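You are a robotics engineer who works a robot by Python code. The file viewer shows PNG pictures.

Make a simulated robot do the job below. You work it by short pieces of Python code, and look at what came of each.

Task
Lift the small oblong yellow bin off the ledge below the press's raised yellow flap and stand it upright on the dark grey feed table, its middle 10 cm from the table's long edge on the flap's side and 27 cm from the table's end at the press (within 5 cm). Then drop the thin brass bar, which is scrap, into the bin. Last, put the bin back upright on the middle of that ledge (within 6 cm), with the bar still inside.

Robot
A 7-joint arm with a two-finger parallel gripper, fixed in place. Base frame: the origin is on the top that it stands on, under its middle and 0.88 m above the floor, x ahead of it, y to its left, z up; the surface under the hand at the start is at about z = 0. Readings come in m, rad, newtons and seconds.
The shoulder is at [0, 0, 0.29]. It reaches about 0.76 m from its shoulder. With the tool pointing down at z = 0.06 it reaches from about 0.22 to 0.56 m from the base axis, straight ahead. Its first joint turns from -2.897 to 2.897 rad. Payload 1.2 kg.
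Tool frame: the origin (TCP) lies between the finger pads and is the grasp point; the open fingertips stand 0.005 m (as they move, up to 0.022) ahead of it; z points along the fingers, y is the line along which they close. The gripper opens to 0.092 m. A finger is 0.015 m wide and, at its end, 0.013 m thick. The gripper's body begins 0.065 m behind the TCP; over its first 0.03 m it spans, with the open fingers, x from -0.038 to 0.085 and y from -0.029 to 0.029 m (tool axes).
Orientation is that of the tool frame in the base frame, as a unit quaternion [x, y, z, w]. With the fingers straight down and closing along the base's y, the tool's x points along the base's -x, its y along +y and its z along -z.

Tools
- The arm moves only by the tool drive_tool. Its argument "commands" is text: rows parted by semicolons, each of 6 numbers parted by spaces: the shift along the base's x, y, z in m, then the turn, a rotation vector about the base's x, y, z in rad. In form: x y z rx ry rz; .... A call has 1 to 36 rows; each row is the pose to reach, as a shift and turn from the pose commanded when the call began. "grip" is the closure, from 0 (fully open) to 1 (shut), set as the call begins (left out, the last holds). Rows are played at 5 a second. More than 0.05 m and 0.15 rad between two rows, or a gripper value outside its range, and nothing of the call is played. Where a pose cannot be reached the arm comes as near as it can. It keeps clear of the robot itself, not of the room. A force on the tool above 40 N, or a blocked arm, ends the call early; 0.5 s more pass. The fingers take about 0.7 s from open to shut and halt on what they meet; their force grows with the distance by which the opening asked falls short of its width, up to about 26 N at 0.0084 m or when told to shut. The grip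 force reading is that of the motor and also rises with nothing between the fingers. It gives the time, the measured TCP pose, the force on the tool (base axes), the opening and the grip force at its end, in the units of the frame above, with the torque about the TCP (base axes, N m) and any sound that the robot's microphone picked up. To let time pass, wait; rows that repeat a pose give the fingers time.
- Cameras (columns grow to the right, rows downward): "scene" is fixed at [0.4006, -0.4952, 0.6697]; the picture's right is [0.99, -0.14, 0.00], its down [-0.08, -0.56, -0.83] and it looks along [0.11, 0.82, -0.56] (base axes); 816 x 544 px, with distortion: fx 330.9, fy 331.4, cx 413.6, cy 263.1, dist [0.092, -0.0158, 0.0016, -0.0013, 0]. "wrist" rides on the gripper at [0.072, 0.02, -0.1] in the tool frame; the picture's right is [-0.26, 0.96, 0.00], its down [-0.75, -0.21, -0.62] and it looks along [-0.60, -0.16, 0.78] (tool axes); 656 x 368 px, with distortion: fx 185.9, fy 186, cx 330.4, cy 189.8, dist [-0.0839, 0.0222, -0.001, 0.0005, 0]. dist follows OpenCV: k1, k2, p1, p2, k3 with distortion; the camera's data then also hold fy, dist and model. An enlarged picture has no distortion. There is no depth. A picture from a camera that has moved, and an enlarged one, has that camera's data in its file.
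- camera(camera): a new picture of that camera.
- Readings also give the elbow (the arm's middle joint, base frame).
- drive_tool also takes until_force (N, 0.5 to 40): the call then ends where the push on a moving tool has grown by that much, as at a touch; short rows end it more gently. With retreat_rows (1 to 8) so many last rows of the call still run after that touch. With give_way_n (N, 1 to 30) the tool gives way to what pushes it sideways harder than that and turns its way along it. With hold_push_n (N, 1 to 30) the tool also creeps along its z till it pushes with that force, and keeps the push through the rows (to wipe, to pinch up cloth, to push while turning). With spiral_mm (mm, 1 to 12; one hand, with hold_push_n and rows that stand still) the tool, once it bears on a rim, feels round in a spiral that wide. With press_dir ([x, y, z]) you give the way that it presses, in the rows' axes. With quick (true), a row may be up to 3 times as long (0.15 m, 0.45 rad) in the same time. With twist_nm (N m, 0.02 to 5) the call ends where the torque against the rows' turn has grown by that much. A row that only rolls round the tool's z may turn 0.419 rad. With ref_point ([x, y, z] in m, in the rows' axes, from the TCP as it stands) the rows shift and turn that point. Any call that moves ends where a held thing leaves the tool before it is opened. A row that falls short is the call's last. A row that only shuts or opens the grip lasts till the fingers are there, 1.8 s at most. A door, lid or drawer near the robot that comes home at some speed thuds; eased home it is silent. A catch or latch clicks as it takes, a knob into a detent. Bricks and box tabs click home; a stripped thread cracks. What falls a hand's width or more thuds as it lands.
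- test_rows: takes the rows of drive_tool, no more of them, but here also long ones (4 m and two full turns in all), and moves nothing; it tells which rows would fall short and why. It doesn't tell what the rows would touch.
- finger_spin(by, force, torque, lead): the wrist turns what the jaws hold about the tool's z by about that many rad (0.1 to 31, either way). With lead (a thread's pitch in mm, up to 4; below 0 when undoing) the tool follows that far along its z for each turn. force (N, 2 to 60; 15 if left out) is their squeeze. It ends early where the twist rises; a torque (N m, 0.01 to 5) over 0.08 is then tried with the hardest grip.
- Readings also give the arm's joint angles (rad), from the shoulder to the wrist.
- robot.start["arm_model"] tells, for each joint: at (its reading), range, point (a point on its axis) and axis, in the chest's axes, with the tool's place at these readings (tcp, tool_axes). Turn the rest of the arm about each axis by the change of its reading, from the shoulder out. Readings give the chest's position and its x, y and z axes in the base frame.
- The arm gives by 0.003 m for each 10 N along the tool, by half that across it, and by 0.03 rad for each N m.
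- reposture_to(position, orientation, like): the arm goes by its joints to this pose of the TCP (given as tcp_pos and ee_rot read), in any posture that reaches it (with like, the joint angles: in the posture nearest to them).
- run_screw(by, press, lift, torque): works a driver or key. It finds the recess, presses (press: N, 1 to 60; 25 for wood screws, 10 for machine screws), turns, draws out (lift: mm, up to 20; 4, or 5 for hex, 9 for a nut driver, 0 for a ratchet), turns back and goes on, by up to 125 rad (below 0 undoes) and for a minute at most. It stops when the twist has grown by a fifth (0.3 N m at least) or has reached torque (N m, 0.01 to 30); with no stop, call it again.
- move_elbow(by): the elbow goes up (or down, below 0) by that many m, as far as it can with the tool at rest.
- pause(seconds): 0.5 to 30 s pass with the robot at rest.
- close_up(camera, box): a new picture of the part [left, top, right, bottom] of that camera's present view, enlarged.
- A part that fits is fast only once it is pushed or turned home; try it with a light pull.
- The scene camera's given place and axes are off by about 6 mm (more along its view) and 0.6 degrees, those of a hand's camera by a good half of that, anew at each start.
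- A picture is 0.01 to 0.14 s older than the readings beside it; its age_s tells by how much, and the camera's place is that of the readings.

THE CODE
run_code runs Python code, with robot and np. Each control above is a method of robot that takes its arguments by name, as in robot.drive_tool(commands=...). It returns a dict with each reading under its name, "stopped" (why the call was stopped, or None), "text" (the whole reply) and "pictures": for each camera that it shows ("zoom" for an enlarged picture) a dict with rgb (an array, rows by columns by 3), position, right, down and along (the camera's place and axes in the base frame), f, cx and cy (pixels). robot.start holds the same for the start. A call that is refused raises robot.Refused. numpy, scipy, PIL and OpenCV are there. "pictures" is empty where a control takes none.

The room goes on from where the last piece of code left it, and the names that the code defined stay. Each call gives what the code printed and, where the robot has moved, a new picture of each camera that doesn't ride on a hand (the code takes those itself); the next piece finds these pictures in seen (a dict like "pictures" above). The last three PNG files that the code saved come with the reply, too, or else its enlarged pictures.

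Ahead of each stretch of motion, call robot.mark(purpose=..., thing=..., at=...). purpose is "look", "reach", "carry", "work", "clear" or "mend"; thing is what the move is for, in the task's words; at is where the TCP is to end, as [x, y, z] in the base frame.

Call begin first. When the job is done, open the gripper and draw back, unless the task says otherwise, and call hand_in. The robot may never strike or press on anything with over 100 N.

Request:
begin()

```text
The code runs in /workdir/runs/start0.
clock: 0.0
tcp_pos: [0.2268, 0.2358, 0.226]
ee_rot: [-0.001, 1.0, 0.0, 0.0]
contact_force: [0.0, -0.2, 0.5]
ft_torque: [-0.02, 0.01, 0.0]
finger_gap: 0.0921
gripper_force: 0.0
joint angles: [-0.81, 0.232, -0.005, 2.005, -0.002, 0.904, 0.806]
elbow: [0.0674, 0.0712, 0.5655]
chest position: [0.0002, 0.0004, 0.2898]
chest axes: [[1.0, 0.0004, 0.0], [-0.0004, 1.0, 0.0], [0.0, 0.0, 1.0]]
at 0 s; pictures: scene
```

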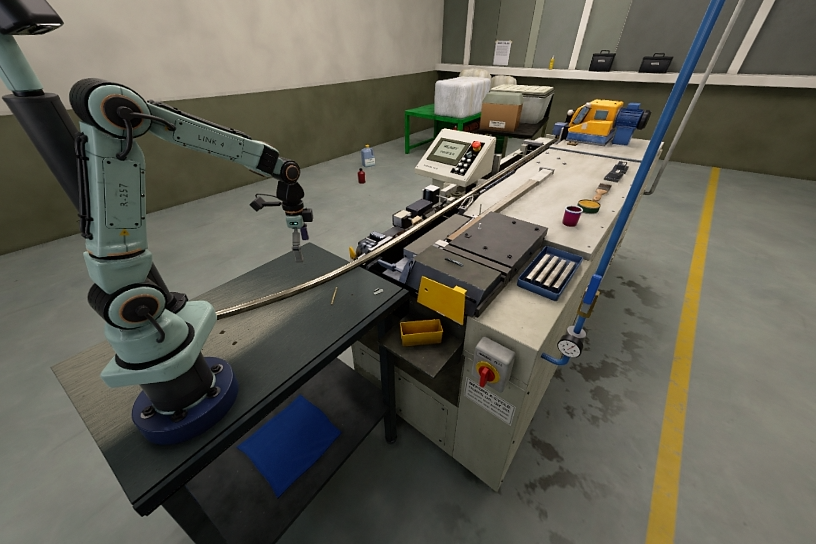

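```python
from PIL import Image
import cv2
print(robot.start.keys())
print(robot.start['arm_model'])
s=robot.start['pictures']['scene']
print({k:v for k,v in s.items() if k!='rgb'})
z1=robot.close_up(camera='scene',box=[360,260,510,390])
z2=robot.close_up(camera='scene',box=[280,230,430,340])
w=robot.camera(camera='wrist')
Image.fromarray(z1['pictures']['zoom']['rgb']).save('a.png')
Image.fromarray(z2['pictures']['zoom']['rgb']).save('b.png')
Image.fromarray(w['pictures']['wrist']['rgb']).save('c.png')
print(z1['text']);print({k:v for k,v in z1['pictures']['zoom'].items() if k!='rgb'})
print({k:v for k,v in w['pictures']['wrist'].items() if k!='rgb'})
```

```text
dict_keys(['stopped', 'text', 'clock', 'tcp_pos', 'ee_rot', 'contact_force', 'ft_torque', 'finger_gap', 'gripper_force', 'joint angles', 'elbow', 'chest position', 'chest axes', 'pictures', 'arm_model'])
{'at': [-0.81036, 0.23161, -0.00611, 2.00556, -0.00227, 0.90426, 0.80582], 'range': [[-2.86234, 2.86234], [-1.46608, 2.05949], [-2.56563, 2.56563], [0.03491, 2.56563], [-1.46608, 1.46608], [-2.00713, 2.00713], [-3.00197, 3.00197]], 'point': [[0.0, 0.0, -0.1], [0.0, 0.0, 0.0], [0.0138, 0.0145, 0.0847], [0.0661, 0.0693, 0.2754], [0.1969, 0.2048, 0.1655], [0.2262, 0.2355, 0.1321], [0.2262, 0.2355, 0.0621]], 'axis': [[0.0, 0.0, -1.0], [-0.7245, 0.6893, 0.0], [0.1582, 0.1663, 0.9733], [-0.7204, 0.6935, -0.0014], [-0.4279, -0.4461, -0.7861], [-0.7217, 0.6922, 0.0001], [0.0, 0.0001, -1.0]], 'slides': [False, False, False, False, False, False, False], 'tcp': [0.2263, 0.2355, -0.0639], 'tool_axes': [[-1.0, -0.0005, 0.0], [-0.0005, 1.0, 0.0001], [0.0, 0.0001, -1.0]]}
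{'position': array([ 0.4006, -0.4952,  0.6697]), 'right': array([ 0.9908, -0.1354,  0.    ]), 'down': array([-0.0764, -0.5588, -0.8258]), 'along': array([ 0.1118,  0.8182, -0.564 ]), 'f': 330.9, 'cx': 413.6, 'cy': 263.1, 'fy': 331.4, 'dist': array([ 0.092 , -0.0158,  0.0016, -0.0013,  0.    ]), 'model': 'radial', 'age_s': 0.099}
4.23 times; it has an f, cx and cy of its own
{'position': array([ 0.4006, -0.4952,  0.6697]), 'right': array([ 0.9908, -0.1354,  0.    ]), 'down': array([-0.0764, -0.5588, -0.8258]), 'along': array([ 0.1118,  0.8182, -0.564 ]), 'f': 1400.7, 'cx': 318.3, 'cy': 13.1, 'age_s': 0.099}
{'position': array([0.1543, 0.2538, 0.3264]), 'right': array([2.601e-01, 9.656e-01, 7.000e-04]), 'down': array([ 0.7547, -0.2038,  0.6236]), 'along': array([ 0.6024, -0.1617, -0.7817]), 'f': 185.9, 'cx': 330.4, 'cy': 189.8, 'fy': 186.0, 'dist': array([-0.0839,  0.0222, -0.001 ,  0.0005,  0.    ]), 'model': 'radial', 'age_s': 0.093}
at 0 s; pictures: a.png, b.png, c.png
```

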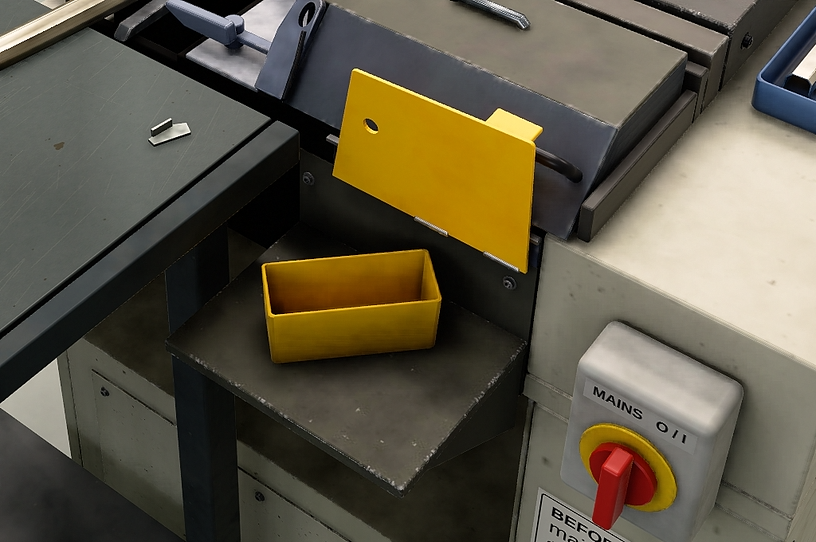

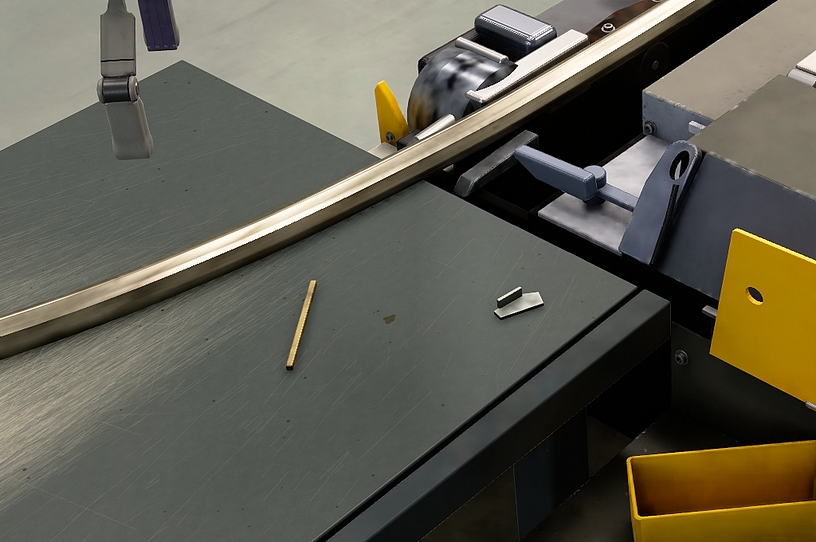

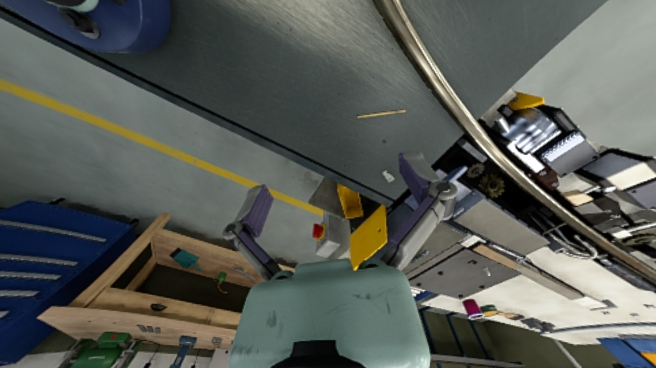

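```python
def ray(p,u,v):
    fy=p.get('fy',p['f'])
    if 'dist' in p and p['dist'] is not None:
        K=np.array([[p['f'],0,p['cx']],[0,fy,p['cy']],[0,0,1.]])
        x,y=cv2.undistortPointsIter(np.array([[[u,v]]],float),K,np.array(p['dist'],float),None,None,(3,100,1e-9))[0,0]
    else:
        x=(u-p['cx'])/p['f'];y=(v-p['cy'])/fy
    d=x*np.array(p['right'])+y*np.array(p['down'])+np.array(p['along'])
    return np.array(p['position'],float),d/np.linalg.norm(d)
def onz(p,u,v,z=0):
    o,d=ray(p,u,v);return o+d*(z-o[2])/d[2]
def tri(*rs):
    A=np.zeros((3,3));b=np.zeros(3)
    for o,d in rs:
        M=np.eye(3)-np.outer(d,d);A+=M;b+=M@o
    x=np.linalg.solve(A,b)
    return x,[float(np.linalg.norm(np.cross(x-o,d))) for o,d in rs]
def proj(p,X):
    r=np.array(X,float)-p['position'];z=r@p['along'];x=r@p['right']/z;y=r@p['down']/z
    if 'dist' in p and p['dist'] is not None:
        k1,k2,p1,p2,k3=p['dist'];r2=x*x+y*y;k=1+k1*r2+k2*r2*r2+k3*r2**3
        x,y=x*k+2*p1*x*y+p2*(r2+2*x*x),y*k+p1*(r2+2*y*y)+2*p2*x*y
    return np.array([p['cx']+p['f']*x,p['cy']+p.get('fy',p['f'])*y])
def zoom(cam,box,fn=None):
    p=robot.close_up(camera=cam,box=box)['pictures']['zoom']
    if fn: Image.fromarray(p['rgb']).save(fn)
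    return p
np.set_printoptions(precision=4,suppress=True)
Z1=z1['pictures']['zoom'];Z2=z2['pictures']['zoom'];W0=w['pictures']['wrist'];S0=s
WZ1=zoom('wrist',[295,160,435,260],'a.png')
WZ2=zoom('wrist',[330,85,470,200],'b.png')
Z3=zoom('scene',[385,300,465,365],'c.png')
for n,uv in dict(c_far=(183,61),c_near=(641,289),edge=(312,541),c_rail=(670,303),rail=(355,541),bar0=(313,281),bar1=(289,368)).items():
    print(n,onz(Z2,*uv))
for uv in [(51,367),(133,505),(143,516),(310,243)]: print(uv,onz(S0,*uv))
```

```text
c_far [0.1503 0.675  0.    ]
c_near [0.4802 0.3375 0.    ]
edge [0.2799 0.1453 0.    ]
c_rail [0.4971 0.3207 0.    ]
rail [0.3029 0.1421 0.    ]
bar0 [0.2682 0.3749 0.    ]
bar1 [0.2583 0.29   0.    ]
(51, 367) [-0.3592  0.1687  0.    ]
(133, 505) [-0.0264 -0.1668  0.    ]
(143, 516) [-0.0022 -0.1863  0.    ]
(310, 243) [0.1522 0.6688 0.    ]
at 0 s; pictures: a.png, b.png, c.png
```

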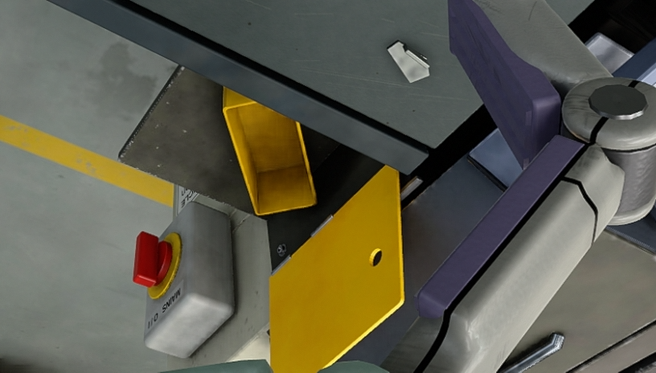

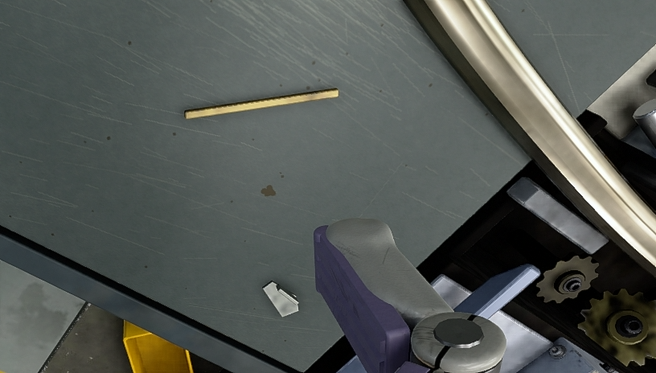

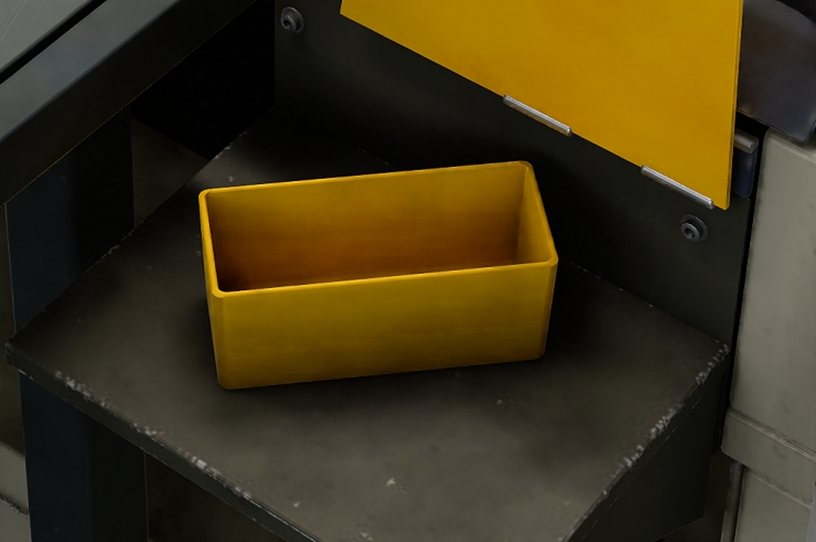

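```python
pairs={
'bin+x-y':((Z3,556,263),(WZ1,257,214)),
'bin+x+y':((Z3,527,161),(WZ1,316,204)),
'bin-x-y':((Z3,215,295),(WZ1,223,109)),
'ledge near':((Z1,402,490),(WZ1,119,157)),
'flaphole':((Z1,371,125),(WZ1,376,258)),
'flap top l':((Z1,353,69),(WZ1,404,303)),
'flap bot l':((Z1,333,176),(WZ1,386,165)),
'flap bot r':((Z1,526,273),(WZ1,270,275)),
'bolt':((Z1,509,284),(WZ1,282,249)),
'tablecorner':((Z2,641,289),(WZ1,432,148)),
'railcorner':((Z2,670,303),(WZ1,410,175)),
'stain':((Z2,389,319),(WZ2,268,190)),
'bar+y':((Z2,313,281),(WZ2,338,93)),
'bar-y':((Z2,289,366),(WZ2,186,115)),
}
for n,(a,b) in pairs.items(): print(n,*tri(ray(*a),ray(*b)))
for n,uv in dict(bar0=(338,93),bar1=(186,115),stain=(268,190),edge=(0,228),edge2=(290,368),end=(530,160)).items(): print(n,onz(WZ2,*uv))
print(onz(WZ1,432,148),onz(WZ1,410,175),onz(WZ1,130,0),onz(WZ1,62,0))
```

```text
bin+x-y [ 0.5809  0.1938 -0.0638] [0.002901208949916182, 0.002901208949916162]
bin+x+y [ 0.5806  0.2445 -0.0624] [0.003035461726197686, 0.0030354617261978533]
bin-x-y [ 0.4589  0.1932 -0.0607] [0.0021429252567076985, 0.0021429252567076846]
ledge near [ 0.5336  0.0806 -0.1182] [0.0026168340101952897, 0.0026168340101953096]
flaphole [0.5432 0.2789 0.0314] [0.0033785180611041713, 0.003378518061104146]
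flap top l [0.5312 0.2875 0.0771] [0.002755746920056249, 0.0027557469200561236]
flap bot l [ 0.5193  0.3011 -0.0322] [0.0025125322284342616, 0.0025125322284341614]
flap bot r [ 0.6411  0.192  -0.0443] [0.003653910513377966, 0.003653910513377929]
bolt [ 0.6345  0.2055 -0.0664] [0.0025662762856849763, 0.002566276285684791]
tablecorner [0.4772 0.3276 0.0039] [0.003909068961638475, 0.003909068961638387]
railcorner [0.4948 0.3109 0.0054] [0.002434567554765287, 0.0024345675547652722]
stain [0.3174 0.3136 0.0101] [0.0028414811409158236, 0.002841481140915924]
bar+y [0.2696 0.352  0.0157] [0.0024492919328627898, 0.002449291932862749]
bar-y [0.2598 0.2734 0.0146] [0.0017894502653234019, 0.001789450265323305]
bar0 [0.273  0.3555 0.    ]
bar1 [0.263  0.2734 0.    ]
stain [0.3197 0.3139 0.    ]
edge [0.3012 0.1476 0.    ]
edge2 [0.4698 0.3181 0.    ]
end [0.3409 0.4639 0.    ]
[0.4762 0.326  0.    ] [0.4973 0.3104 0.    ] [0.3212 0.1707 0.    ] [0.3114 0.1345 0.    ]
at 0 s; pictures: none, as the robot has not moved
```

```python
G1=zoom('scene',[215,155,375,270],'a.png')
B1=zoom('scene',[100,340,270,455],'b.png')
WG=zoom('wrist',[190,130,500,368],'c.png')
```

```text
at 0 s; pictures: a.png, b.png, c.png
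```

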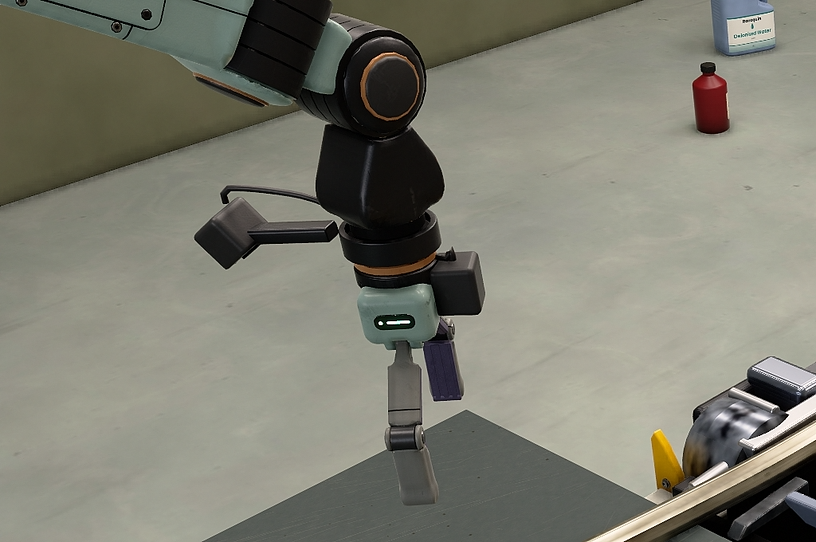

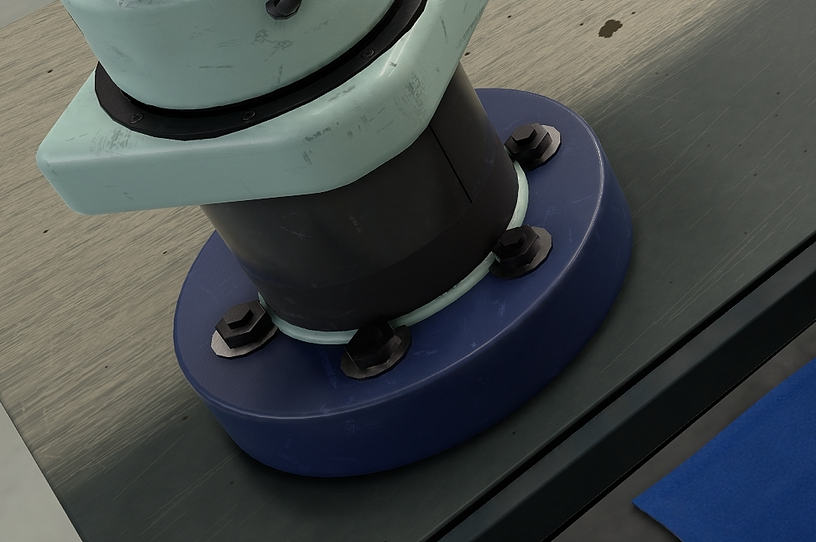

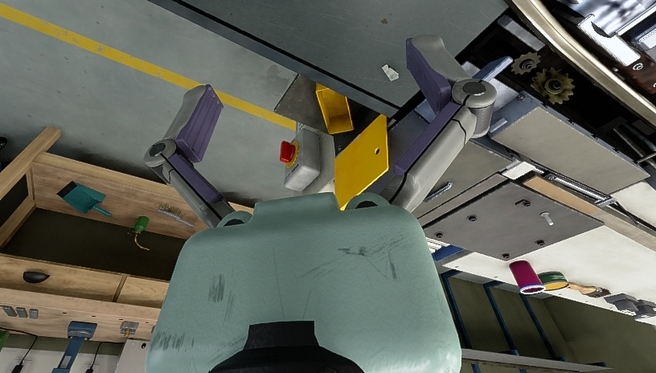

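```python
from scipy.spatial.transform import Rotation as Rot
tcp0=np.array(robot.start['tcp_pos']);R0=Rot.from_quat(robot.start['ee_rot'])
print('cam px',proj(G1,W0['position']),'tcp',proj(G1,tcp0), 'wrist',proj(G1,tcp0+[0,0,.196]))
for sy in(-1,1): print('tip',sy,proj(G1,tcp0+[0,sy*.046,-.005]),proj(WG,tcp0+[0,sy*.046,-.005]))
def onplane(p,u,v,n,c):
    o,d=ray(p,u,v);n=np.array(n,float);return o+d*(c-o@n)/(d@n)
for n,uv in dict(kR=(473,89),kRo=(497,92),kL=(157,148),kLo=(144,155),tipRin=(409,39),tipRout=(440,36),tipLin=(209,85),tipLout=(187,92),padRb=(449,88),padLb=(180,135)).items():
    X=onplane(WG,*uv,[1,0,0],tcp0[0]-.0085);print(n,R0.inv().apply(X-tcp0))
for n,(uv,y) in dict(camL=((194,236),.02),camB=((226,269),.005),camT=((242,197),.03),boxR=((486,300),0),boxB=((480,315),-.015),boxT=((478,252),.015),bodyL=((360,310),-.02),bodyR=((438,320),-.02),bodyB=((400,345),-.029),wr=((444,185),0),wl=((316,185),0),cable=((224,187),.02)).items():
    X=onplane(G1,*uv,[0,1,0],tcp0[1]+y);print(n,R0.inv().apply(X-tcp0))
P=np.array([onz(B1,*uv)[:2] for uv in [(240,447),(275,470),(330,478),(400,467),(480,430),(550,378),(600,320),(628,265)]])
A=np.c_[2*P,np.ones(len(P))];c=np.linalg.lstsq(A,(P**2).sum(1),rcond=None)[0];print(c[:2],np.sqrt(c[2]+c[0]**2+c[1]**2))
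```

```text
cam px [258.4337 273.9999] tcp [441.6768 454.2873] wrist [362.394   91.0286]
tip -1 [431.4394 511.0562] [220.6772  95.806 ]
tip 1 [454.3702 417.7483] [406.9143  54.7977]
kR [ 0.0084  0.0554 -0.0338]
kRo [ 0.0084  0.0607 -0.037 ]
kL [ 0.0086 -0.0585 -0.0327]
kLo [ 0.0086 -0.063  -0.0352]
tipRin [0.0084 0.0469 0.0039]
tipRout [0.0084 0.0584 0.0008]
tipLin [ 0.0086 -0.0477  0.0038]
tipLout [ 0.0086 -0.0589  0.002 ]
padRb [ 0.0084  0.0492 -0.0312]
padLb [ 0.0086 -0.0505 -0.0279]
camL [ 0.098   0.0202 -0.1214]
camB [ 0.0824  0.0052 -0.1099]
camT [ 0.0742  0.0301 -0.136 ]
boxR [-0.0372 -0.0001 -0.0876]
boxB [-0.0358 -0.0151 -0.087 ]
boxT [-0.0349  0.0149 -0.1068]
bodyL [ 0.0184 -0.02   -0.0961]
bodyR [-0.0166 -0.02   -0.0882]
bodyB [ 0.0014 -0.029  -0.0806]
wr [-0.0278 -0.0001 -0.1489]
wl [ 0.0301  0.0001 -0.1522]
cable [ 0.0779  0.0202 -0.1456]
[-0.0101  0.0139] 0.08562783582675115
at 0 s; pictures: none, as the robot has not moved
```

```python
from scipy.optimize import least_squares
def corr(p,e,local=True):
    q=dict(p);M=np.c_[p['right'],p['down'],p['along']]
    M2=M@Rot.from_rotvec(e[3:]).as_matrix()
    q['position']=np.array(p['position'])+M@e[:3];q['right'],q['down'],q['along']=M2.T
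    return q
def isscene(p): return np.linalg.norm(p['position']-S0['position'])<1e-3
obs={n:list(v) for n,v in pairs.items()}
zfix={'tablecorner':0,'stain':0}
basepts=[(240,447),(275,470),(330,478),(400,467),(480,430),(550,378),(600,320),(628,265)]
known=[(G1,(420,503),tcp0+[0,-.053,-.004],.004),(G1,(448,400),tcp0+[0,.046,-.004],.003),
 (WG,(409,39),tcp0+[-.0075,.046,-.005],.015),(WG,(209,85),tcp0+[-.0075,-.046,-.005],.015)]
def BA():
    names=list(obs)
    X0=np.array([tri(*[ray(*o) for o in obs[n]])[0] for n in names])
    def res(x):
        es,ew=x[:6],x[6:12];r=list(es/[.004,.004,.008,.007,.007,.007])+list(ew/[.002,.002,.004,.004,.004,.004])
        X=x[13:].reshape(-1,3)
        for n,Xi in zip(names,X):
            for p,u,v in obs[n]:
                q=corr(p,es if isscene(p) else ew);r+=list((proj(q,Xi)-[u,v])/p['f']/(.0012 if isscene(p) else .002))
            if n in zfix: r.append((Xi[2]-zfix[n])/.001)
        for p,uv,Xi,sg in known:
            q=corr(p,es if isscene(p) else ew);r+=list((proj(q,Xi)-uv)/p['f']/sg)
        q=corr(B1,es)
        for uv in basepts: r.append((np.linalg.norm(onz(q,*uv)[:2])-x[12])/.0015)
        return np.array(r)
    so=least_squares(res,np.r_[np.zeros(12),.085,X0.ravel()],loss='soft_l1')
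    print('cost',so.cost,so.x[:13])
    return so.x[:6],so.x[6:12],dict(zip(names,so.x[13:].reshape(-1,3)))
es,ew,PT=BA()
def C(p): return corr(p,es if isscene(p) else ew)
def uvz(X): return np.array([(X[0]+X[1])*.70711,(X[1]-X[0])*.70711,X[2]])
for n,X in PT.items(): print(n,X,uvz(X))
zl=PT['ledge near'][2]
for uv in [(166,343),(402,490),(528,343),(299,222)]:
    X=onz(C(Z1),*uv,zl);print('ledge',X,uvz(X))
for uv in [(222,389),(544,358)]: print('binbot',onz(C(Z3),*uv,zl))
for uv in [(199,191),(529,160),(559,263),(214,296)]: print('bintop',onz(C(Z3),*uv,PT['bin+x-y'][2]))
for n,uv in dict(c_far=(183,61),c_near=(641,289),edge=(312,541),c_rail=(670,303),rail=(355,541)).items(): print(n,uvz(onz(C(Z2),*uv)))
```

```text
cost 6.852353315468238 [ 0.0019  0.0043  0.0014 -0.003   0.0011 -0.0069  0.0003 -0.0001  0.0026
 -0.0056  0.001  -0.      0.0827]
bin+x-y [ 0.5867  0.1918 -0.0685] [ 0.5505 -0.2792 -0.0685]
bin+x+y [ 0.5863  0.2428 -0.0674] [ 0.5863 -0.2429 -0.0674]
bin-x-y [ 0.4647  0.1911 -0.067 ] [ 0.4637 -0.1935 -0.067 ]
ledge near [ 0.5399  0.0778 -0.1234] [ 0.4367 -0.3268 -0.1234]
flaphole [0.548  0.2775 0.0266] [ 0.5837 -0.1913  0.0266]
flap top l [0.5357 0.2862 0.0729] [ 0.5811 -0.1764  0.0729]
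flap bot l [ 0.5248  0.3    -0.0377] [ 0.5833 -0.1589 -0.0377]
flap bot r [ 0.6467  0.19   -0.0482] [ 0.5916 -0.3229 -0.0482]
bolt [ 0.6402  0.2037 -0.0706] [ 0.5967 -0.3087 -0.0706]
tablecorner [ 0.4811  0.3259 -0.0007] [ 0.5707 -0.1098 -0.0007]
railcorner [ 0.4999  0.31   -0.0001] [ 0.5727 -0.1343 -0.0001]
stain [0.3223 0.3135 0.0003] [ 0.4496 -0.0062  0.0003]
bar+y [0.2739 0.3531 0.0051] [0.4433 0.056  0.0051]
bar-y [0.2642 0.2727 0.0045] [0.3797 0.006  0.0045]
ledge [ 0.3903  0.2269 -0.1234] [ 0.4364 -0.1156 -0.1234]
ledge [ 0.5403  0.0781 -0.1234] [ 0.4373 -0.3268 -0.1234]
ledge [ 0.6563  0.1929 -0.1234] [ 0.6004 -0.3277 -0.1234]
ledge [ 0.5036  0.3434 -0.1234] [ 0.5989 -0.1133 -0.1234]
binbot [ 0.4669  0.1975 -0.1234]
binbot [ 0.5865  0.1972 -0.1234]
bintop [ 0.464   0.2439 -0.0685]
bintop [ 0.5875  0.2445 -0.0685]
bintop [ 0.5879  0.1919 -0.0685]
bintop [ 0.4641  0.1918 -0.0685]
c_far [0.5718 0.3509 0.    ]
c_near [ 0.571  -0.1114  0.    ]
edge [ 0.296  -0.1069  0.    ]
c_rail [ 0.5713 -0.1349  0.    ]
rail [ 0.3101 -0.1251  0.    ]
at 0 s; pictures: none, as the robot has not moved
```

```python
# long strip: wrist rays against scene polyline
sp=[(0,337),(100,307),(200,270),(300,226),(400,175),(500,120),(600,60)]
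def dpoly(pt,poly):
    best=1e9
    for a,b in zip(poly[:-1],poly[1:]):
        a=np.array(a,float);b=np.array(b,float);t=np.clip((pt-a)@(b-a)/((b-a)@(b-a)),0,1);best=min(best,np.linalg.norm(pt-a-t*(b-a)))
    return best
for uv in [(388,3),(405,38),(430,75),(460,113),(490,148)]:
    zs=np.arange(-.02,.12,.001);ds=[dpoly(proj(C(Z2),onz(C(W0),*uv,z)),sp) for z in zs];z=zs[np.argmin(ds)];X=onz(C(W0),*uv,z);print(X,uvz(X),min(ds))
from scipy.interpolate import CubicSpline, PchipInterpolator
def ori(psi,tilt=0):
    # psi: heading of tool x (deg); tilt: fingers lean toward tool x heading (deg)
    return Rot.from_euler('z',psi,degrees=True)*Rot.from_euler('y',-tilt,degrees=True)*Rot.from_euler('x',180,degrees=True)
cur=np.r_[tcp0,180.,0.]
print((ori(180)*R0.inv()).as_rotvec())
def path(wps,n,ease=(1,1)):
    Wp=np.array([cur]+[np.array(w,float) for w in wps])
    d=np.diff(Wp,axis=0);L=np.sqrt((d[:,:3]**2).sum(1)+((np.radians(d[:,3:])*.25)**2).sum(1))
    s=np.r_[0,np.cumsum(L)]/L.sum();f=PchipInterpolator(s,Wp,axis=0)
    t=(np.arange(n)+.5)/n;v=np.ones(n)
    if ease[0]: v=np.minimum(v,np.sin(np.minimum(t/(.22*ease[0]),1)*np.pi/2))
    if ease[1]: v=np.minimum(v,np.sin(np.minimum((1-t)/(.22*ease[1]),1)*np.pi/2))
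    return f(np.clip(np.cumsum(v)/v.sum(),0,1))
def rows(P):
    Rc=ori(*cur[3:]);out=[];prev=cur;ms=mr=0
    for p in P:
        out.append(' '.join('%.5f'%x for x in np.r_[p[:3]-cur[:3],(ori(*p[3:])*Rc.inv()).as_rotvec()]))
        ms=max(ms,np.linalg.norm(p[:3]-prev[:3]));mr=max(mr,(ori(*p[3:])*ori(*prev[3:]).inv()).magnitude());prev=p
    print('rows',len(P),'max step %.4f m %.3f rad'%(ms,mr))
    return '; '.join(out)
def go(P,**k):
    global cur,last
    P=np.array(P,float)
    last=robot.drive_tool(commands=rows(P),**k);cur=P[-1].copy()
    print(last['text']);print('err',np.array(last['tcp_pos'])-cur[:3],(Rot.from_quat(last['ee_rot'])*ori(*cur[3:]).inv()).as_rotvec())
    return last
Gp=np.array([.522,.218,-.076]);zt=ori(360,20).apply([0,0,1]);print(zt)
pre=Gp-.115*zt
P1=path([[.37,.222,.185,280,9],[.455,.218,.10,345,18],np.r_[pre,360,20]],28)
print(P1)
print(robot.test_rows(commands=rows(np.r_[P1,[np.r_[Gp,360,20]]]))['text'])
```

```text
[0.1306 0.3359 0.007 ] [0.3299 0.1452 0.007 ] 0.23043572676203494
[0.1722 0.3555 0.007 ] [0.3731 0.1296 0.007 ] 0.3167866627151211
[0.2277 0.3919 0.005 ] [0.4381 0.1161 0.005 ] 0.14162633730253635
[0.3004 0.4473 0.003 ] [0.5287 0.1039 0.003 ] 0.395864930314373
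[0.3858 0.5178 0.004 ] [0.6389 0.0933 0.004 ] 0.4215185895279167
[ 0.     0.    -0.002]
[ 0.342  -0.     -0.9397]
[[  0.2284   0.2356   0.226  181.0363   0.065 ]
 [  0.2329   0.2351   0.2259 184.0756   0.2599]
 [  0.2401   0.2342   0.2256 188.9147   0.5828]
 [  0.2495   0.2331   0.2247 195.2319   1.0268]
 [  0.2604   0.2319   0.2233 202.6095   1.5768]
 [  0.2721   0.2306   0.2211 210.5641   2.2059]
 [  0.2838   0.2293   0.2184 218.6087   2.8786]
 [  0.2953   0.2281   0.2152 226.6299   3.5837]
 [  0.3068   0.227    0.2116 234.6281   4.3191]
 [  0.3181   0.226    0.2075 242.604    5.0825]
 [  0.3293   0.225    0.2032 250.558    5.8717]
 [  0.3404   0.2241   0.1985 258.4907   6.6843]
 [  0.3514   0.2232   0.1937 266.4027   7.5183]
 [  0.3622   0.2225   0.1887 274.2946   8.3713]
 [  0.3729   0.2218   0.1835 282.1778   9.2461]
 [  0.3834   0.2212   0.1776 290.2254  10.2214]
 [  0.3937   0.2205   0.1705 298.413   11.2984]
 [  0.4038   0.2199   0.1622 306.6305  12.4417]
 [  0.4138   0.2193   0.1527 314.7678  13.6156]
 [  0.4237   0.2188   0.142  322.7147  14.7846]
 [  0.4337   0.2184   0.1299 330.3612  15.9132]
 [  0.4437   0.2181   0.1165 337.5972  16.9657]
 [  0.4537   0.218    0.1019 344.2218  17.8944]
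 [  0.4632   0.218    0.0843 349.8131  18.6475]
 [  0.4712   0.218    0.064  354.2168  19.2354]
 [  0.4774   0.218    0.0468 357.4065  19.6582]
 [  0.4813   0.218    0.0358 359.3473  19.9141]
 [  0.4827   0.218    0.0321 360.      20.    ]]
rows 29 max step 0.1150 m 0.145 rad
every row is in reach
at 0 s; pictures: scene
```

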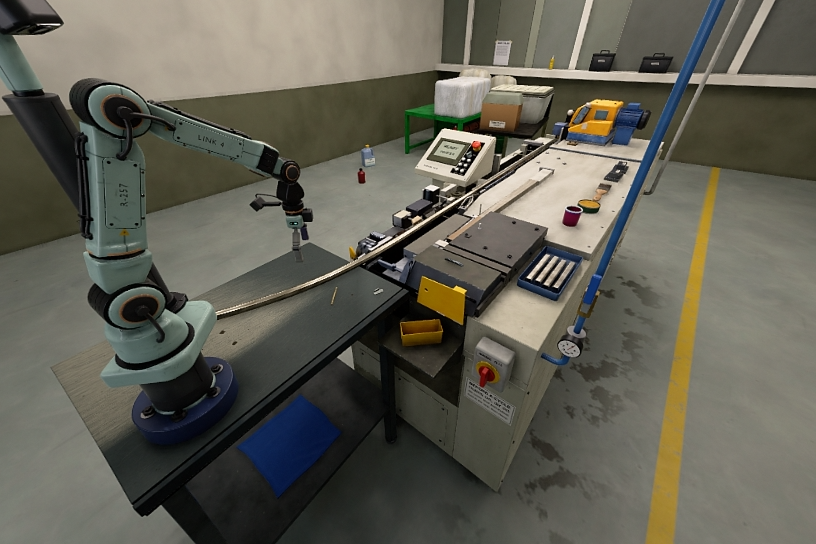

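```python
def rows(P):
    Rc=ori(*cur[3:]);out=[];prev=cur;ms=mr=0;pv=np.zeros(3)
    for p in P:
        rv=(ori(*p[3:])*Rc.inv()).as_rotvec();a=np.linalg.norm(rv)
        if a>1e-6:
            alt=rv*(a-2*np.pi)/a
            if np.linalg.norm(alt-pv)<np.linalg.norm(rv-pv): rv=alt
        pv=rv
        out.append(' '.join('%.5f'%x for x in np.r_[p[:3]-cur[:3],rv]))
        ms=max(ms,np.linalg.norm(p[:3]-prev[:3]));mr=max(mr,(ori(*p[3:])*ori(*prev[3:]).inv()).magnitude());prev=p
    print('rows',len(P),'max step %.4f m %.3f rad'%(ms,mr))
    return '; '.join(out)
T=np.r_[P1[3::4],[np.r_[Gp,360,20],[.48,.19,.1,360,20],[.228,.197,.05,325,20],[.24,.23,.14,310,10],[.269,.313,.025,263,0],[.228,.197,.1,325,0]]]
t=robot.test_rows(commands=rows(T))['text'];print(t)
if 'every row' in t:
    robot.mark(purpose='reach',thing='small oblong yellow bin',at=list(map(float,Gp)))
    go(P1,grip=.15)
    W1=robot.camera(camera='wrist')['pictures']['wrist'];Image.fromarray(W1['rgb']).save('a.png')
    c=proj(W1,[.526,.218,-.068]);print(c)
    W1z=zoom('wrist',[int(c[0]-130),int(c[1]-75),int(c[0]+130),int(c[1]+75)],'b.png')
```

```text
rows 13 max step 0.2570 m 1.082 rad
every row is in reach
rows 28 max step 0.0218 m 0.145 rad
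clock: 6.0
tcp_pos: [0.4813, 0.2171, 0.0326]
ee_rot: [0.985, 0.001, 0.17, 0.002]
contact_force: [-0.1, 0.2, 0.6]
ft_torque: [0.02, 0.02, 0.0]
finger_gap: 0.0781
gripper_force: 0.0
joint angles: [-0.846, 1.206, -0.73, 1.325, -0.499, 0.346, -2.244]
elbow: [0.2015, 0.1991, 0.3728]
joints allow a turn about the tool's z of: [6.283, -1.396]
chest position: [0.0002, 0.0004, 0.2898]
chest axes: [[1.0, 0.0, 0.0], [0.0, 1.0, 0.0], [0.0, 0.0, 1.0]]
err [-0.0014 -0.0009  0.0005] [-0.0043  0.0073  0.0013]
[327.461  119.7497]
at 6 s; pictures: scene, a.png, b.png
```

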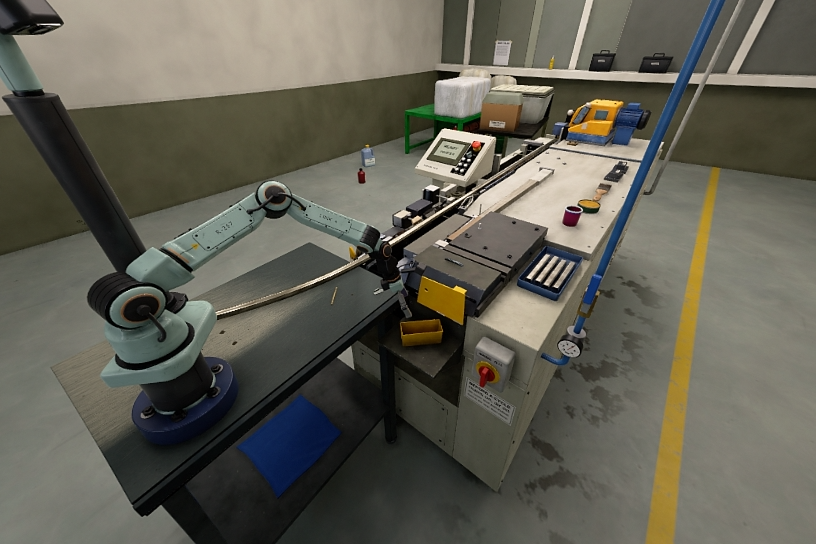

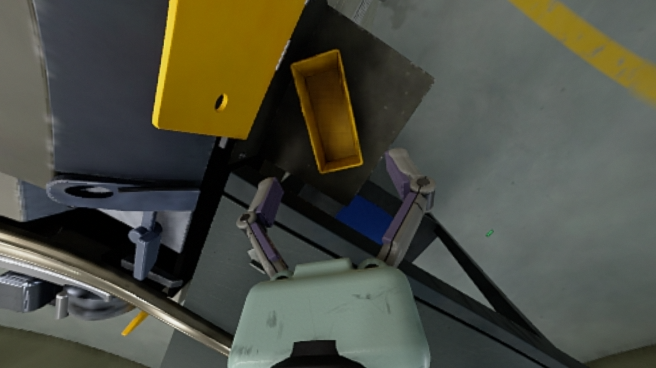

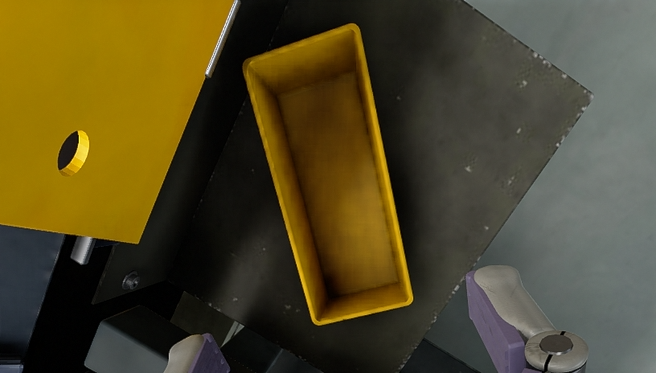

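```python
for n,uv in {'bin+x-y':(357,24),'bin+x+y':(244,62),'bin-x-y':(412,304),'ledge near':(593,95),'flaphole':(73,153),'flap bot l':(138,243)}.items(): obs[n].append((W1z,*uv))
obs['bin-x+y']=[(Z3,200,191),(W1z,314,325)]
es,ew,PT=BA()
for n,X in PT.items(): print(n,X,uvz(X))
print('flap top',tri(ray(C(W1),157,128),ray(C(Z1),353,69)))
zb=np.mean([PT[k][2] for k in PT if k.startswith('bin')])
Q=np.array([onz(C(W1z),*uv,zb) for uv in [(358,21),(241,61),(313,327),(415,304)]]);print(Q,Q.mean(0))
H1=zoom('scene',[330,215,490,365],'a.png')
```

```text
cost 12.682236319132274 [ 0.0022  0.004   0.0001 -0.0035  0.0017 -0.007  -0.0001  0.0003  0.0018
 -0.0063  0.0001  0.0007  0.0833]
bin+x-y [ 0.5871  0.1906 -0.0681] [ 0.5499 -0.2804 -0.0681]
bin+x+y [ 0.5869  0.2412 -0.067 ] [ 0.5855 -0.2444 -0.067 ]
bin-x-y [ 0.4654  0.1908 -0.0672] [ 0.464  -0.1941 -0.0672]
ledge near [ 0.5409  0.0761 -0.1226] [ 0.4362 -0.3286 -0.1226]
flaphole [0.5486 0.2751 0.0264] [ 0.5825 -0.1934  0.0264]
flap top l [0.5365 0.2854 0.0733] [ 0.5812 -0.1775  0.0733]
flap bot l [ 0.5258  0.3016 -0.0365] [ 0.585  -0.1586 -0.0365]
flap bot r [ 0.6475  0.1889 -0.0478] [ 0.5914 -0.3243 -0.0478]
bolt [ 0.641   0.2026 -0.0703] [ 0.5965 -0.31   -0.0703]
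tablecorner [ 0.4821  0.3253 -0.0007] [ 0.5709 -0.1108 -0.0007]
railcorner [0.5008 0.3093 0.0001] [ 0.5728 -0.1354  0.0001]
stain [0.3228 0.313  0.0002] [ 0.4496 -0.0069  0.0002]
bar+y [0.2744 0.353  0.0046] [0.4436 0.0556 0.0046]
bar-y [0.2646 0.2723 0.0042] [0.3796 0.0054 0.0042]
bin-x+y [ 0.4656  0.2427 -0.0685] [ 0.5009 -0.1576 -0.0685]
flap top (array([0.5331, 0.2701, 0.0836]), [0.0005041261059251834, 0.0005041261059251377])
[[ 0.5878  0.1899 -0.0677]
 [ 0.5878  0.2424 -0.0677]
 [ 0.465   0.2433 -0.0677]
 [ 0.4649  0.1895 -0.0677]] [ 0.5264  0.2163 -0.0677]
at 6 s; pictures: a.png
```

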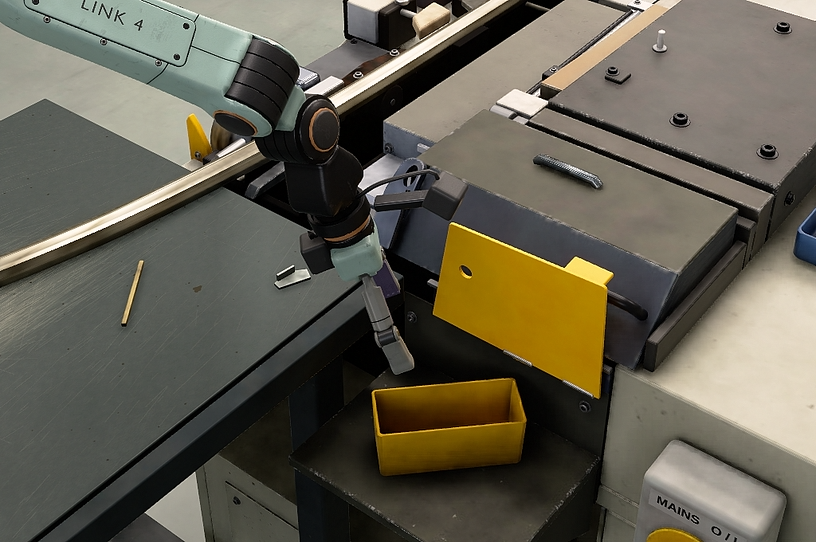

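```python
print(tri(ray(C(W1),157,128),ray(C(Z1),353,69),ray(C(WZ1),404,303)))
Gp=np.array([.521,.2168,-.076])
robot.mark(purpose='reach',thing='small oblong yellow bin',at=list(map(float,Gp)))
r=go(path([np.r_[Gp,360,20]],10,ease=(1,2)))
if r['stopped'] is None and np.linalg.norm(r['contact_force'])<3:
    r=go([cur],grip=.56)
W2=robot.camera(camera='wrist')['pictures']['wrist'];Image.fromarray(W2['rgb']).save('a.png')
H2=zoom('scene',[350,240,490,370],'b.png')
```

```text
(array([0.5364, 0.2847, 0.0723]), [0.0018244570337843805, 0.0004843850485500845, 0.0015252606471653945])
rows 10 max step 0.0150 m 0.000 rad
clock: 8.4
tcp_pos: [0.5205, 0.2163, -0.0756]
ee_rot: [0.985, 0.0, 0.17, 0.002]
contact_force: [0.9, 0.7, -0.8]
ft_torque: [-0.04, 0.0, -0.02]
finger_gap: 0.0781
gripper_force: 0.0
joint angles: [-0.642, 1.581, -0.621, 0.803, -0.431, 0.424, -2.162]
elbow: [0.2425, 0.1616, 0.2604]
joints allow a turn about the tool's z of: [6.283, -2.269]
chest position: [0.0002, 0.0004, 0.2898]
chest axes: [[1.0, 0.0, 0.0], [0.0, 1.0, 0.0], [0.0, 0.0, 1.0]]
err [-0.0005 -0.0005  0.0004] [-0.0039  0.0073 -0.0007]
rows 1 max step 0.0000 m 0.000 rad
clock: 9.1
tcp_pos: [0.5211, 0.2177, -0.0741]
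ee_rot: [0.985, 0.001, 0.172, 0.002]
contact_force: [-0.2, -0.4, 2.2]
mean force: [0.31, -0.2, 0.45]
ft_torque: [0.02, -0.02, 0.03]
finger_gap: 0.0532
gripper_force: 25.7
joint angles: [-0.644, 1.581, -0.623, 0.805, -0.431, 0.424, -2.162]
elbow: [0.24, 0.1613, 0.2616]
joints allow a turn about the tool's z of: [6.283, -2.269]
chest position: [0.0002, 0.0004, 0.2898]
chest axes: [[1.0, 0.0, 0.0], [0.0, 1.0, 0.0], [0.0, 0.0, 1.0]]
err [0.0001 0.0009 0.0019] [-0.0043  0.0033  0.0013]
at 9 s; pictures: scene, a.png, b.png
```

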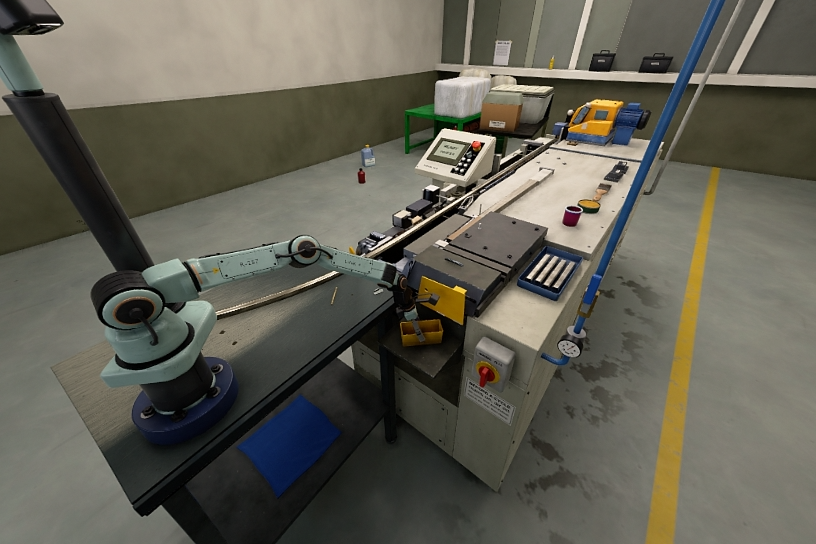

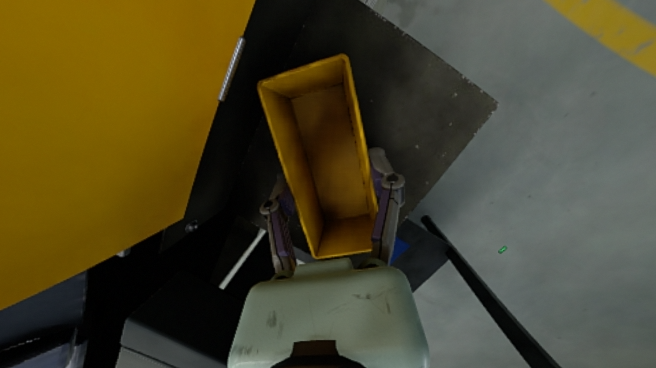

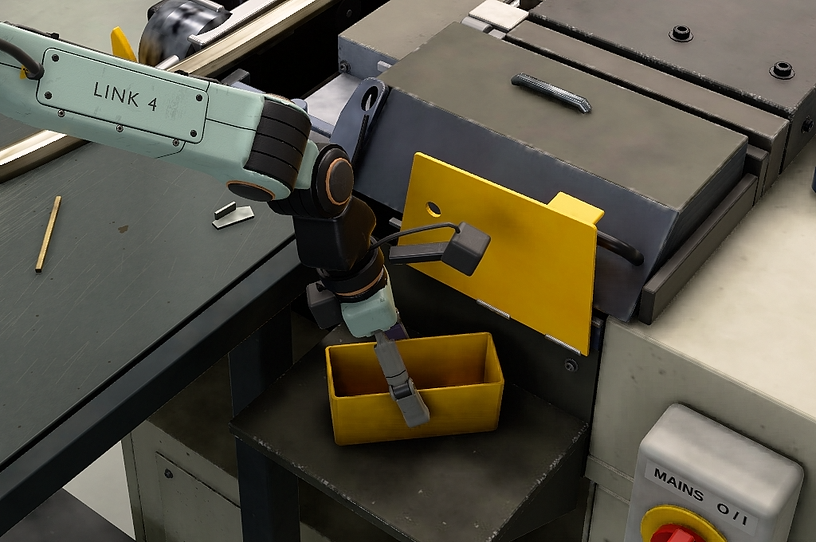

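```python
tu,tv=.301,-.022
Bc=np.array([(tu-tv)*.70711,(tu+tv)*.70711]);psiT=315
Tp=Bc-.005*np.array([np.cos(np.radians(psiT)),np.sin(np.radians(psiT))]);print(Bc,Tp)
P2=path([[.5195,.214,-.066,360,20],[.511,.198,-.048,360,20],[.501,.186,.02,360,20],[.486,.181,.08,358,20],[.42,.181,.118,348,20],[.28,.195,.112,323,20],[Tp[0]+.008,Tp[1],.085,316,20],[Tp[0],Tp[1],.060,psiT,20]],27,ease=(1.4,1))
print(P2)
t=robot.test_rows(commands=rows(np.r_[P2,[[Tp[0],Tp[1],.045,psiT,20]]]))['text'];print(t)
if 'every row' in t:
    robot.mark(purpose='carry',thing='small oblong yellow bin',at=[float(Tp[0]),float(Tp[1]),.048])
    go(P2)
    W3=robot.camera(camera='wrist')['pictures']['wrist'];Image.fromarray(W3['rgb']).save('a.png')
    H3=zoom('scene',[240,250,390,370],'b.png')
```

```text
[0.2284 0.1973] [0.2249 0.2008]
[[  0.5208   0.2164  -0.0737 360.      20.    ]
 [  0.5198   0.2145  -0.0673 360.      20.    ]
 [  0.5167   0.2084  -0.0591 360.      20.    ]
 [  0.5113   0.1985  -0.0491 360.      20.    ]
 [  0.5081   0.1938  -0.0335 360.      20.    ]
 [  0.5054   0.19    -0.0131 360.      20.    ]
 [  0.5026   0.1871   0.0101 360.      20.    ]
 [  0.4985   0.1845   0.034  359.8676  20.    ]
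 [  0.4934   0.1821   0.0593 359.136   20.    ]
 [  0.4863   0.181    0.0794 358.0475  20.    ]
 [  0.4738   0.181    0.0941 356.2478  20.    ]
 [  0.4549   0.181    0.1072 353.4358  20.    ]
 [  0.4339   0.181    0.1159 350.2026  20.    ]
 [  0.4145   0.181    0.118  347.0979  20.    ]
 [  0.3959   0.1817   0.1178 343.8915  20.    ]
 [  0.377    0.1832   0.1175 340.4767  20.    ]
 [  0.358    0.1851   0.1169 336.9426  20.    ]
 [  0.3389   0.1875   0.1161 333.3779  20.    ]
 [  0.3199   0.19     0.1151 329.8717  20.    ]
 [  0.301    0.1924   0.1138 326.5127  20.    ]
 [  0.2824   0.1947   0.1122 323.39    20.    ]
 [  0.2627   0.1973   0.1073 320.3246  20.    ]
 [  0.2444   0.1998   0.0968 317.6109  20.    ]
 [  0.2331   0.2008   0.0853 316.0287  20.    ]
 [  0.2278   0.2008   0.0732 315.3418  20.    ]
 [  0.2254   0.2008   0.0634 315.0594  20.    ]
 [  0.2249   0.2008   0.06   315.      20.    ]]
rows 28 max step 0.0259 m 0.062 rad
every row is in reach
rows 27 max step 0.0259 m 0.062 rad
clock: 15.4
tcp_pos: [0.2245, 0.1992, 0.0606]
ee_rot: [0.911, -0.375, 0.158, 0.066]
contact_force: [-0.1, 0.3, -0.3]
ft_torque: [-0.05, -0.04, -0.02]
finger_gap: 0.0515
gripper_force: 24.4
joint angles: [-1.353, 0.738, -0.461, 2.201, 0.037, 0.33, -1.381]
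elbow: [0.0619, 0.2075, 0.4855]
joints allow a turn about the tool's z of: [4.363, 0.0]
chest position: [0.0002, 0.0004, 0.2898]
chest axes: [[1.0, 0.0, 0.0], [0.0, 1.0, 0.0], [0.0, 0.0, 1.0]]
err [-0.0004 -0.0016  0.0006] [0.0022 0.0047 0.0041]
at 15 s; pictures: scene, a.png, b.png
```

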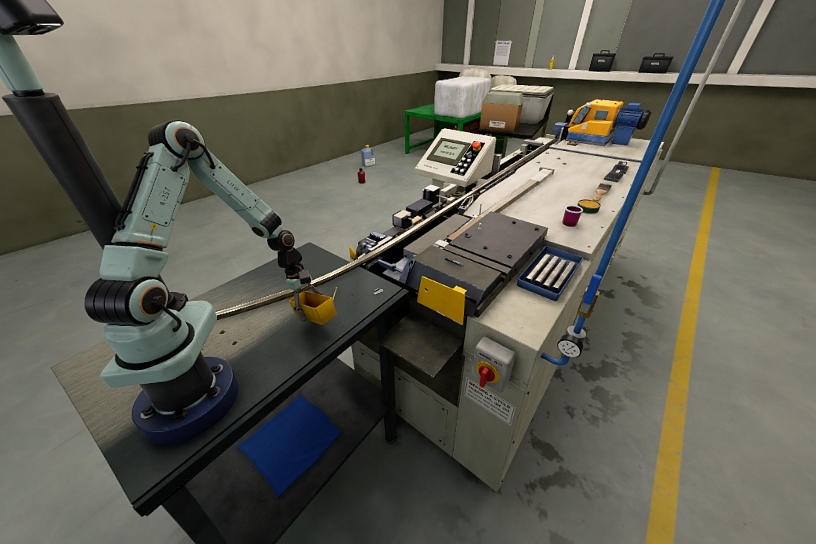

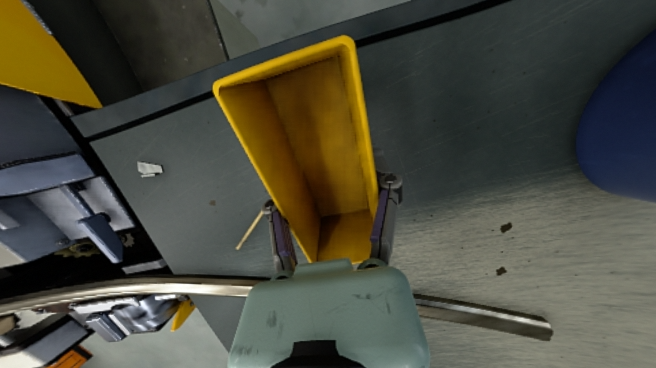

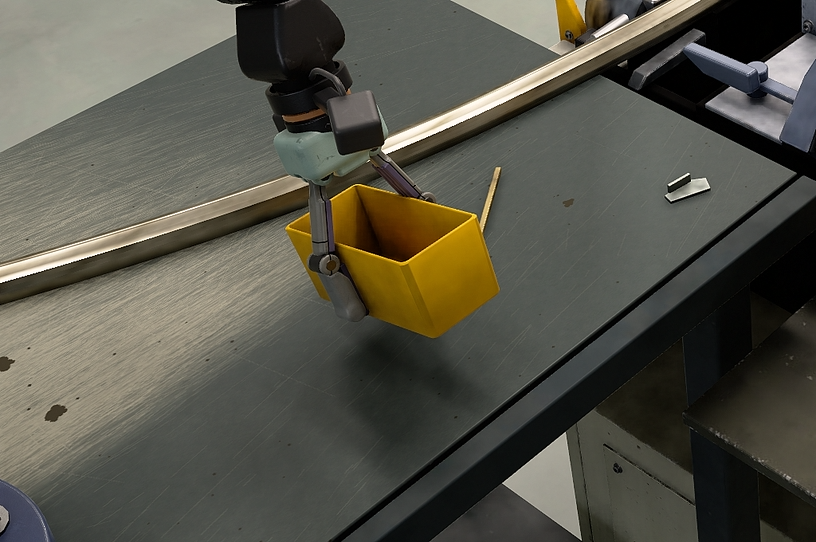

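```python
def binpt(sx,sy,top,hb=.055): return np.array([sx*.0607,sy*.0257,0]) if top else np.array([sx*.0600,sy*.025,-hb])
def fitbin(ob,x0):
    def res(x):
        R=Rot.from_euler('ZYX',x[3:6],degrees=True);r=[]
        for p,k,uv in ob: r+=list((proj(C(p),x[:3]+R.apply(binpt(*k)))-uv)/p['f']/(.002 if isscene(p) else .006))
        return r
    so=least_squares(res,x0);print('pose',so.x,'res',np.round(so.fun,1));return so.x
xb2=fitbin([(W2,(1,1,1),(258,83)),(W2,(1,-1,1),(346,54)),(W2,(-1,1,1),(314,259)),(H2,(1,1,1),(490,333)),(H2,(1,-1,1),(503,383)),(H2,(-1,1,1),(326,347)),(H2,(-1,-1,1),(333,398))],[.526,.216,-.067,0,0,0])
xb3=fitbin([(W3,(1,1,1),(214,85)),(W3,(1,-1,1),(351,37)),(H3,(1,1,1),(476,215)),(H3,(1,-1,1),(405,264)),(H3,(-1,1,1),(356,184)),(H3,(-1,-1,1),(286,228)),(H3,(1,1,0),(499,290)),(H3,(1,-1,0),(435,338))],[.228,.197,.07,-45,0,0])
W3b=robot.camera(camera='wrist')['pictures']['wrist']
W3z=zoom('wrist',[200,140,460,290],'a.png')
H3z=zoom('scene',[270,265,350,335],'b.png')
H3f=zoom('scene',[360,260,510,390],'c.png')
```

```text
pose [ 0.5277  0.2161 -0.0683 -0.491   0.3783 -1.7437] res [-0.6  0.5  0.5  0.  -0.1 -0.1 -0.   0.5  0.2  0.1  0.7  0.1  0.7 -0.2]
pose [  0.2244   0.1981   0.0923 -45.1484 -16.3704   0.672 ] res [-1.8  0.5  0.4  0.3 -0.8  0.5 -1.4  0.8 -0.6 -0.3 -1.  -0.2  1.3  2.3
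  0.1  3.1]
at 15 s; pictures: a.png, b.png, c.png
```

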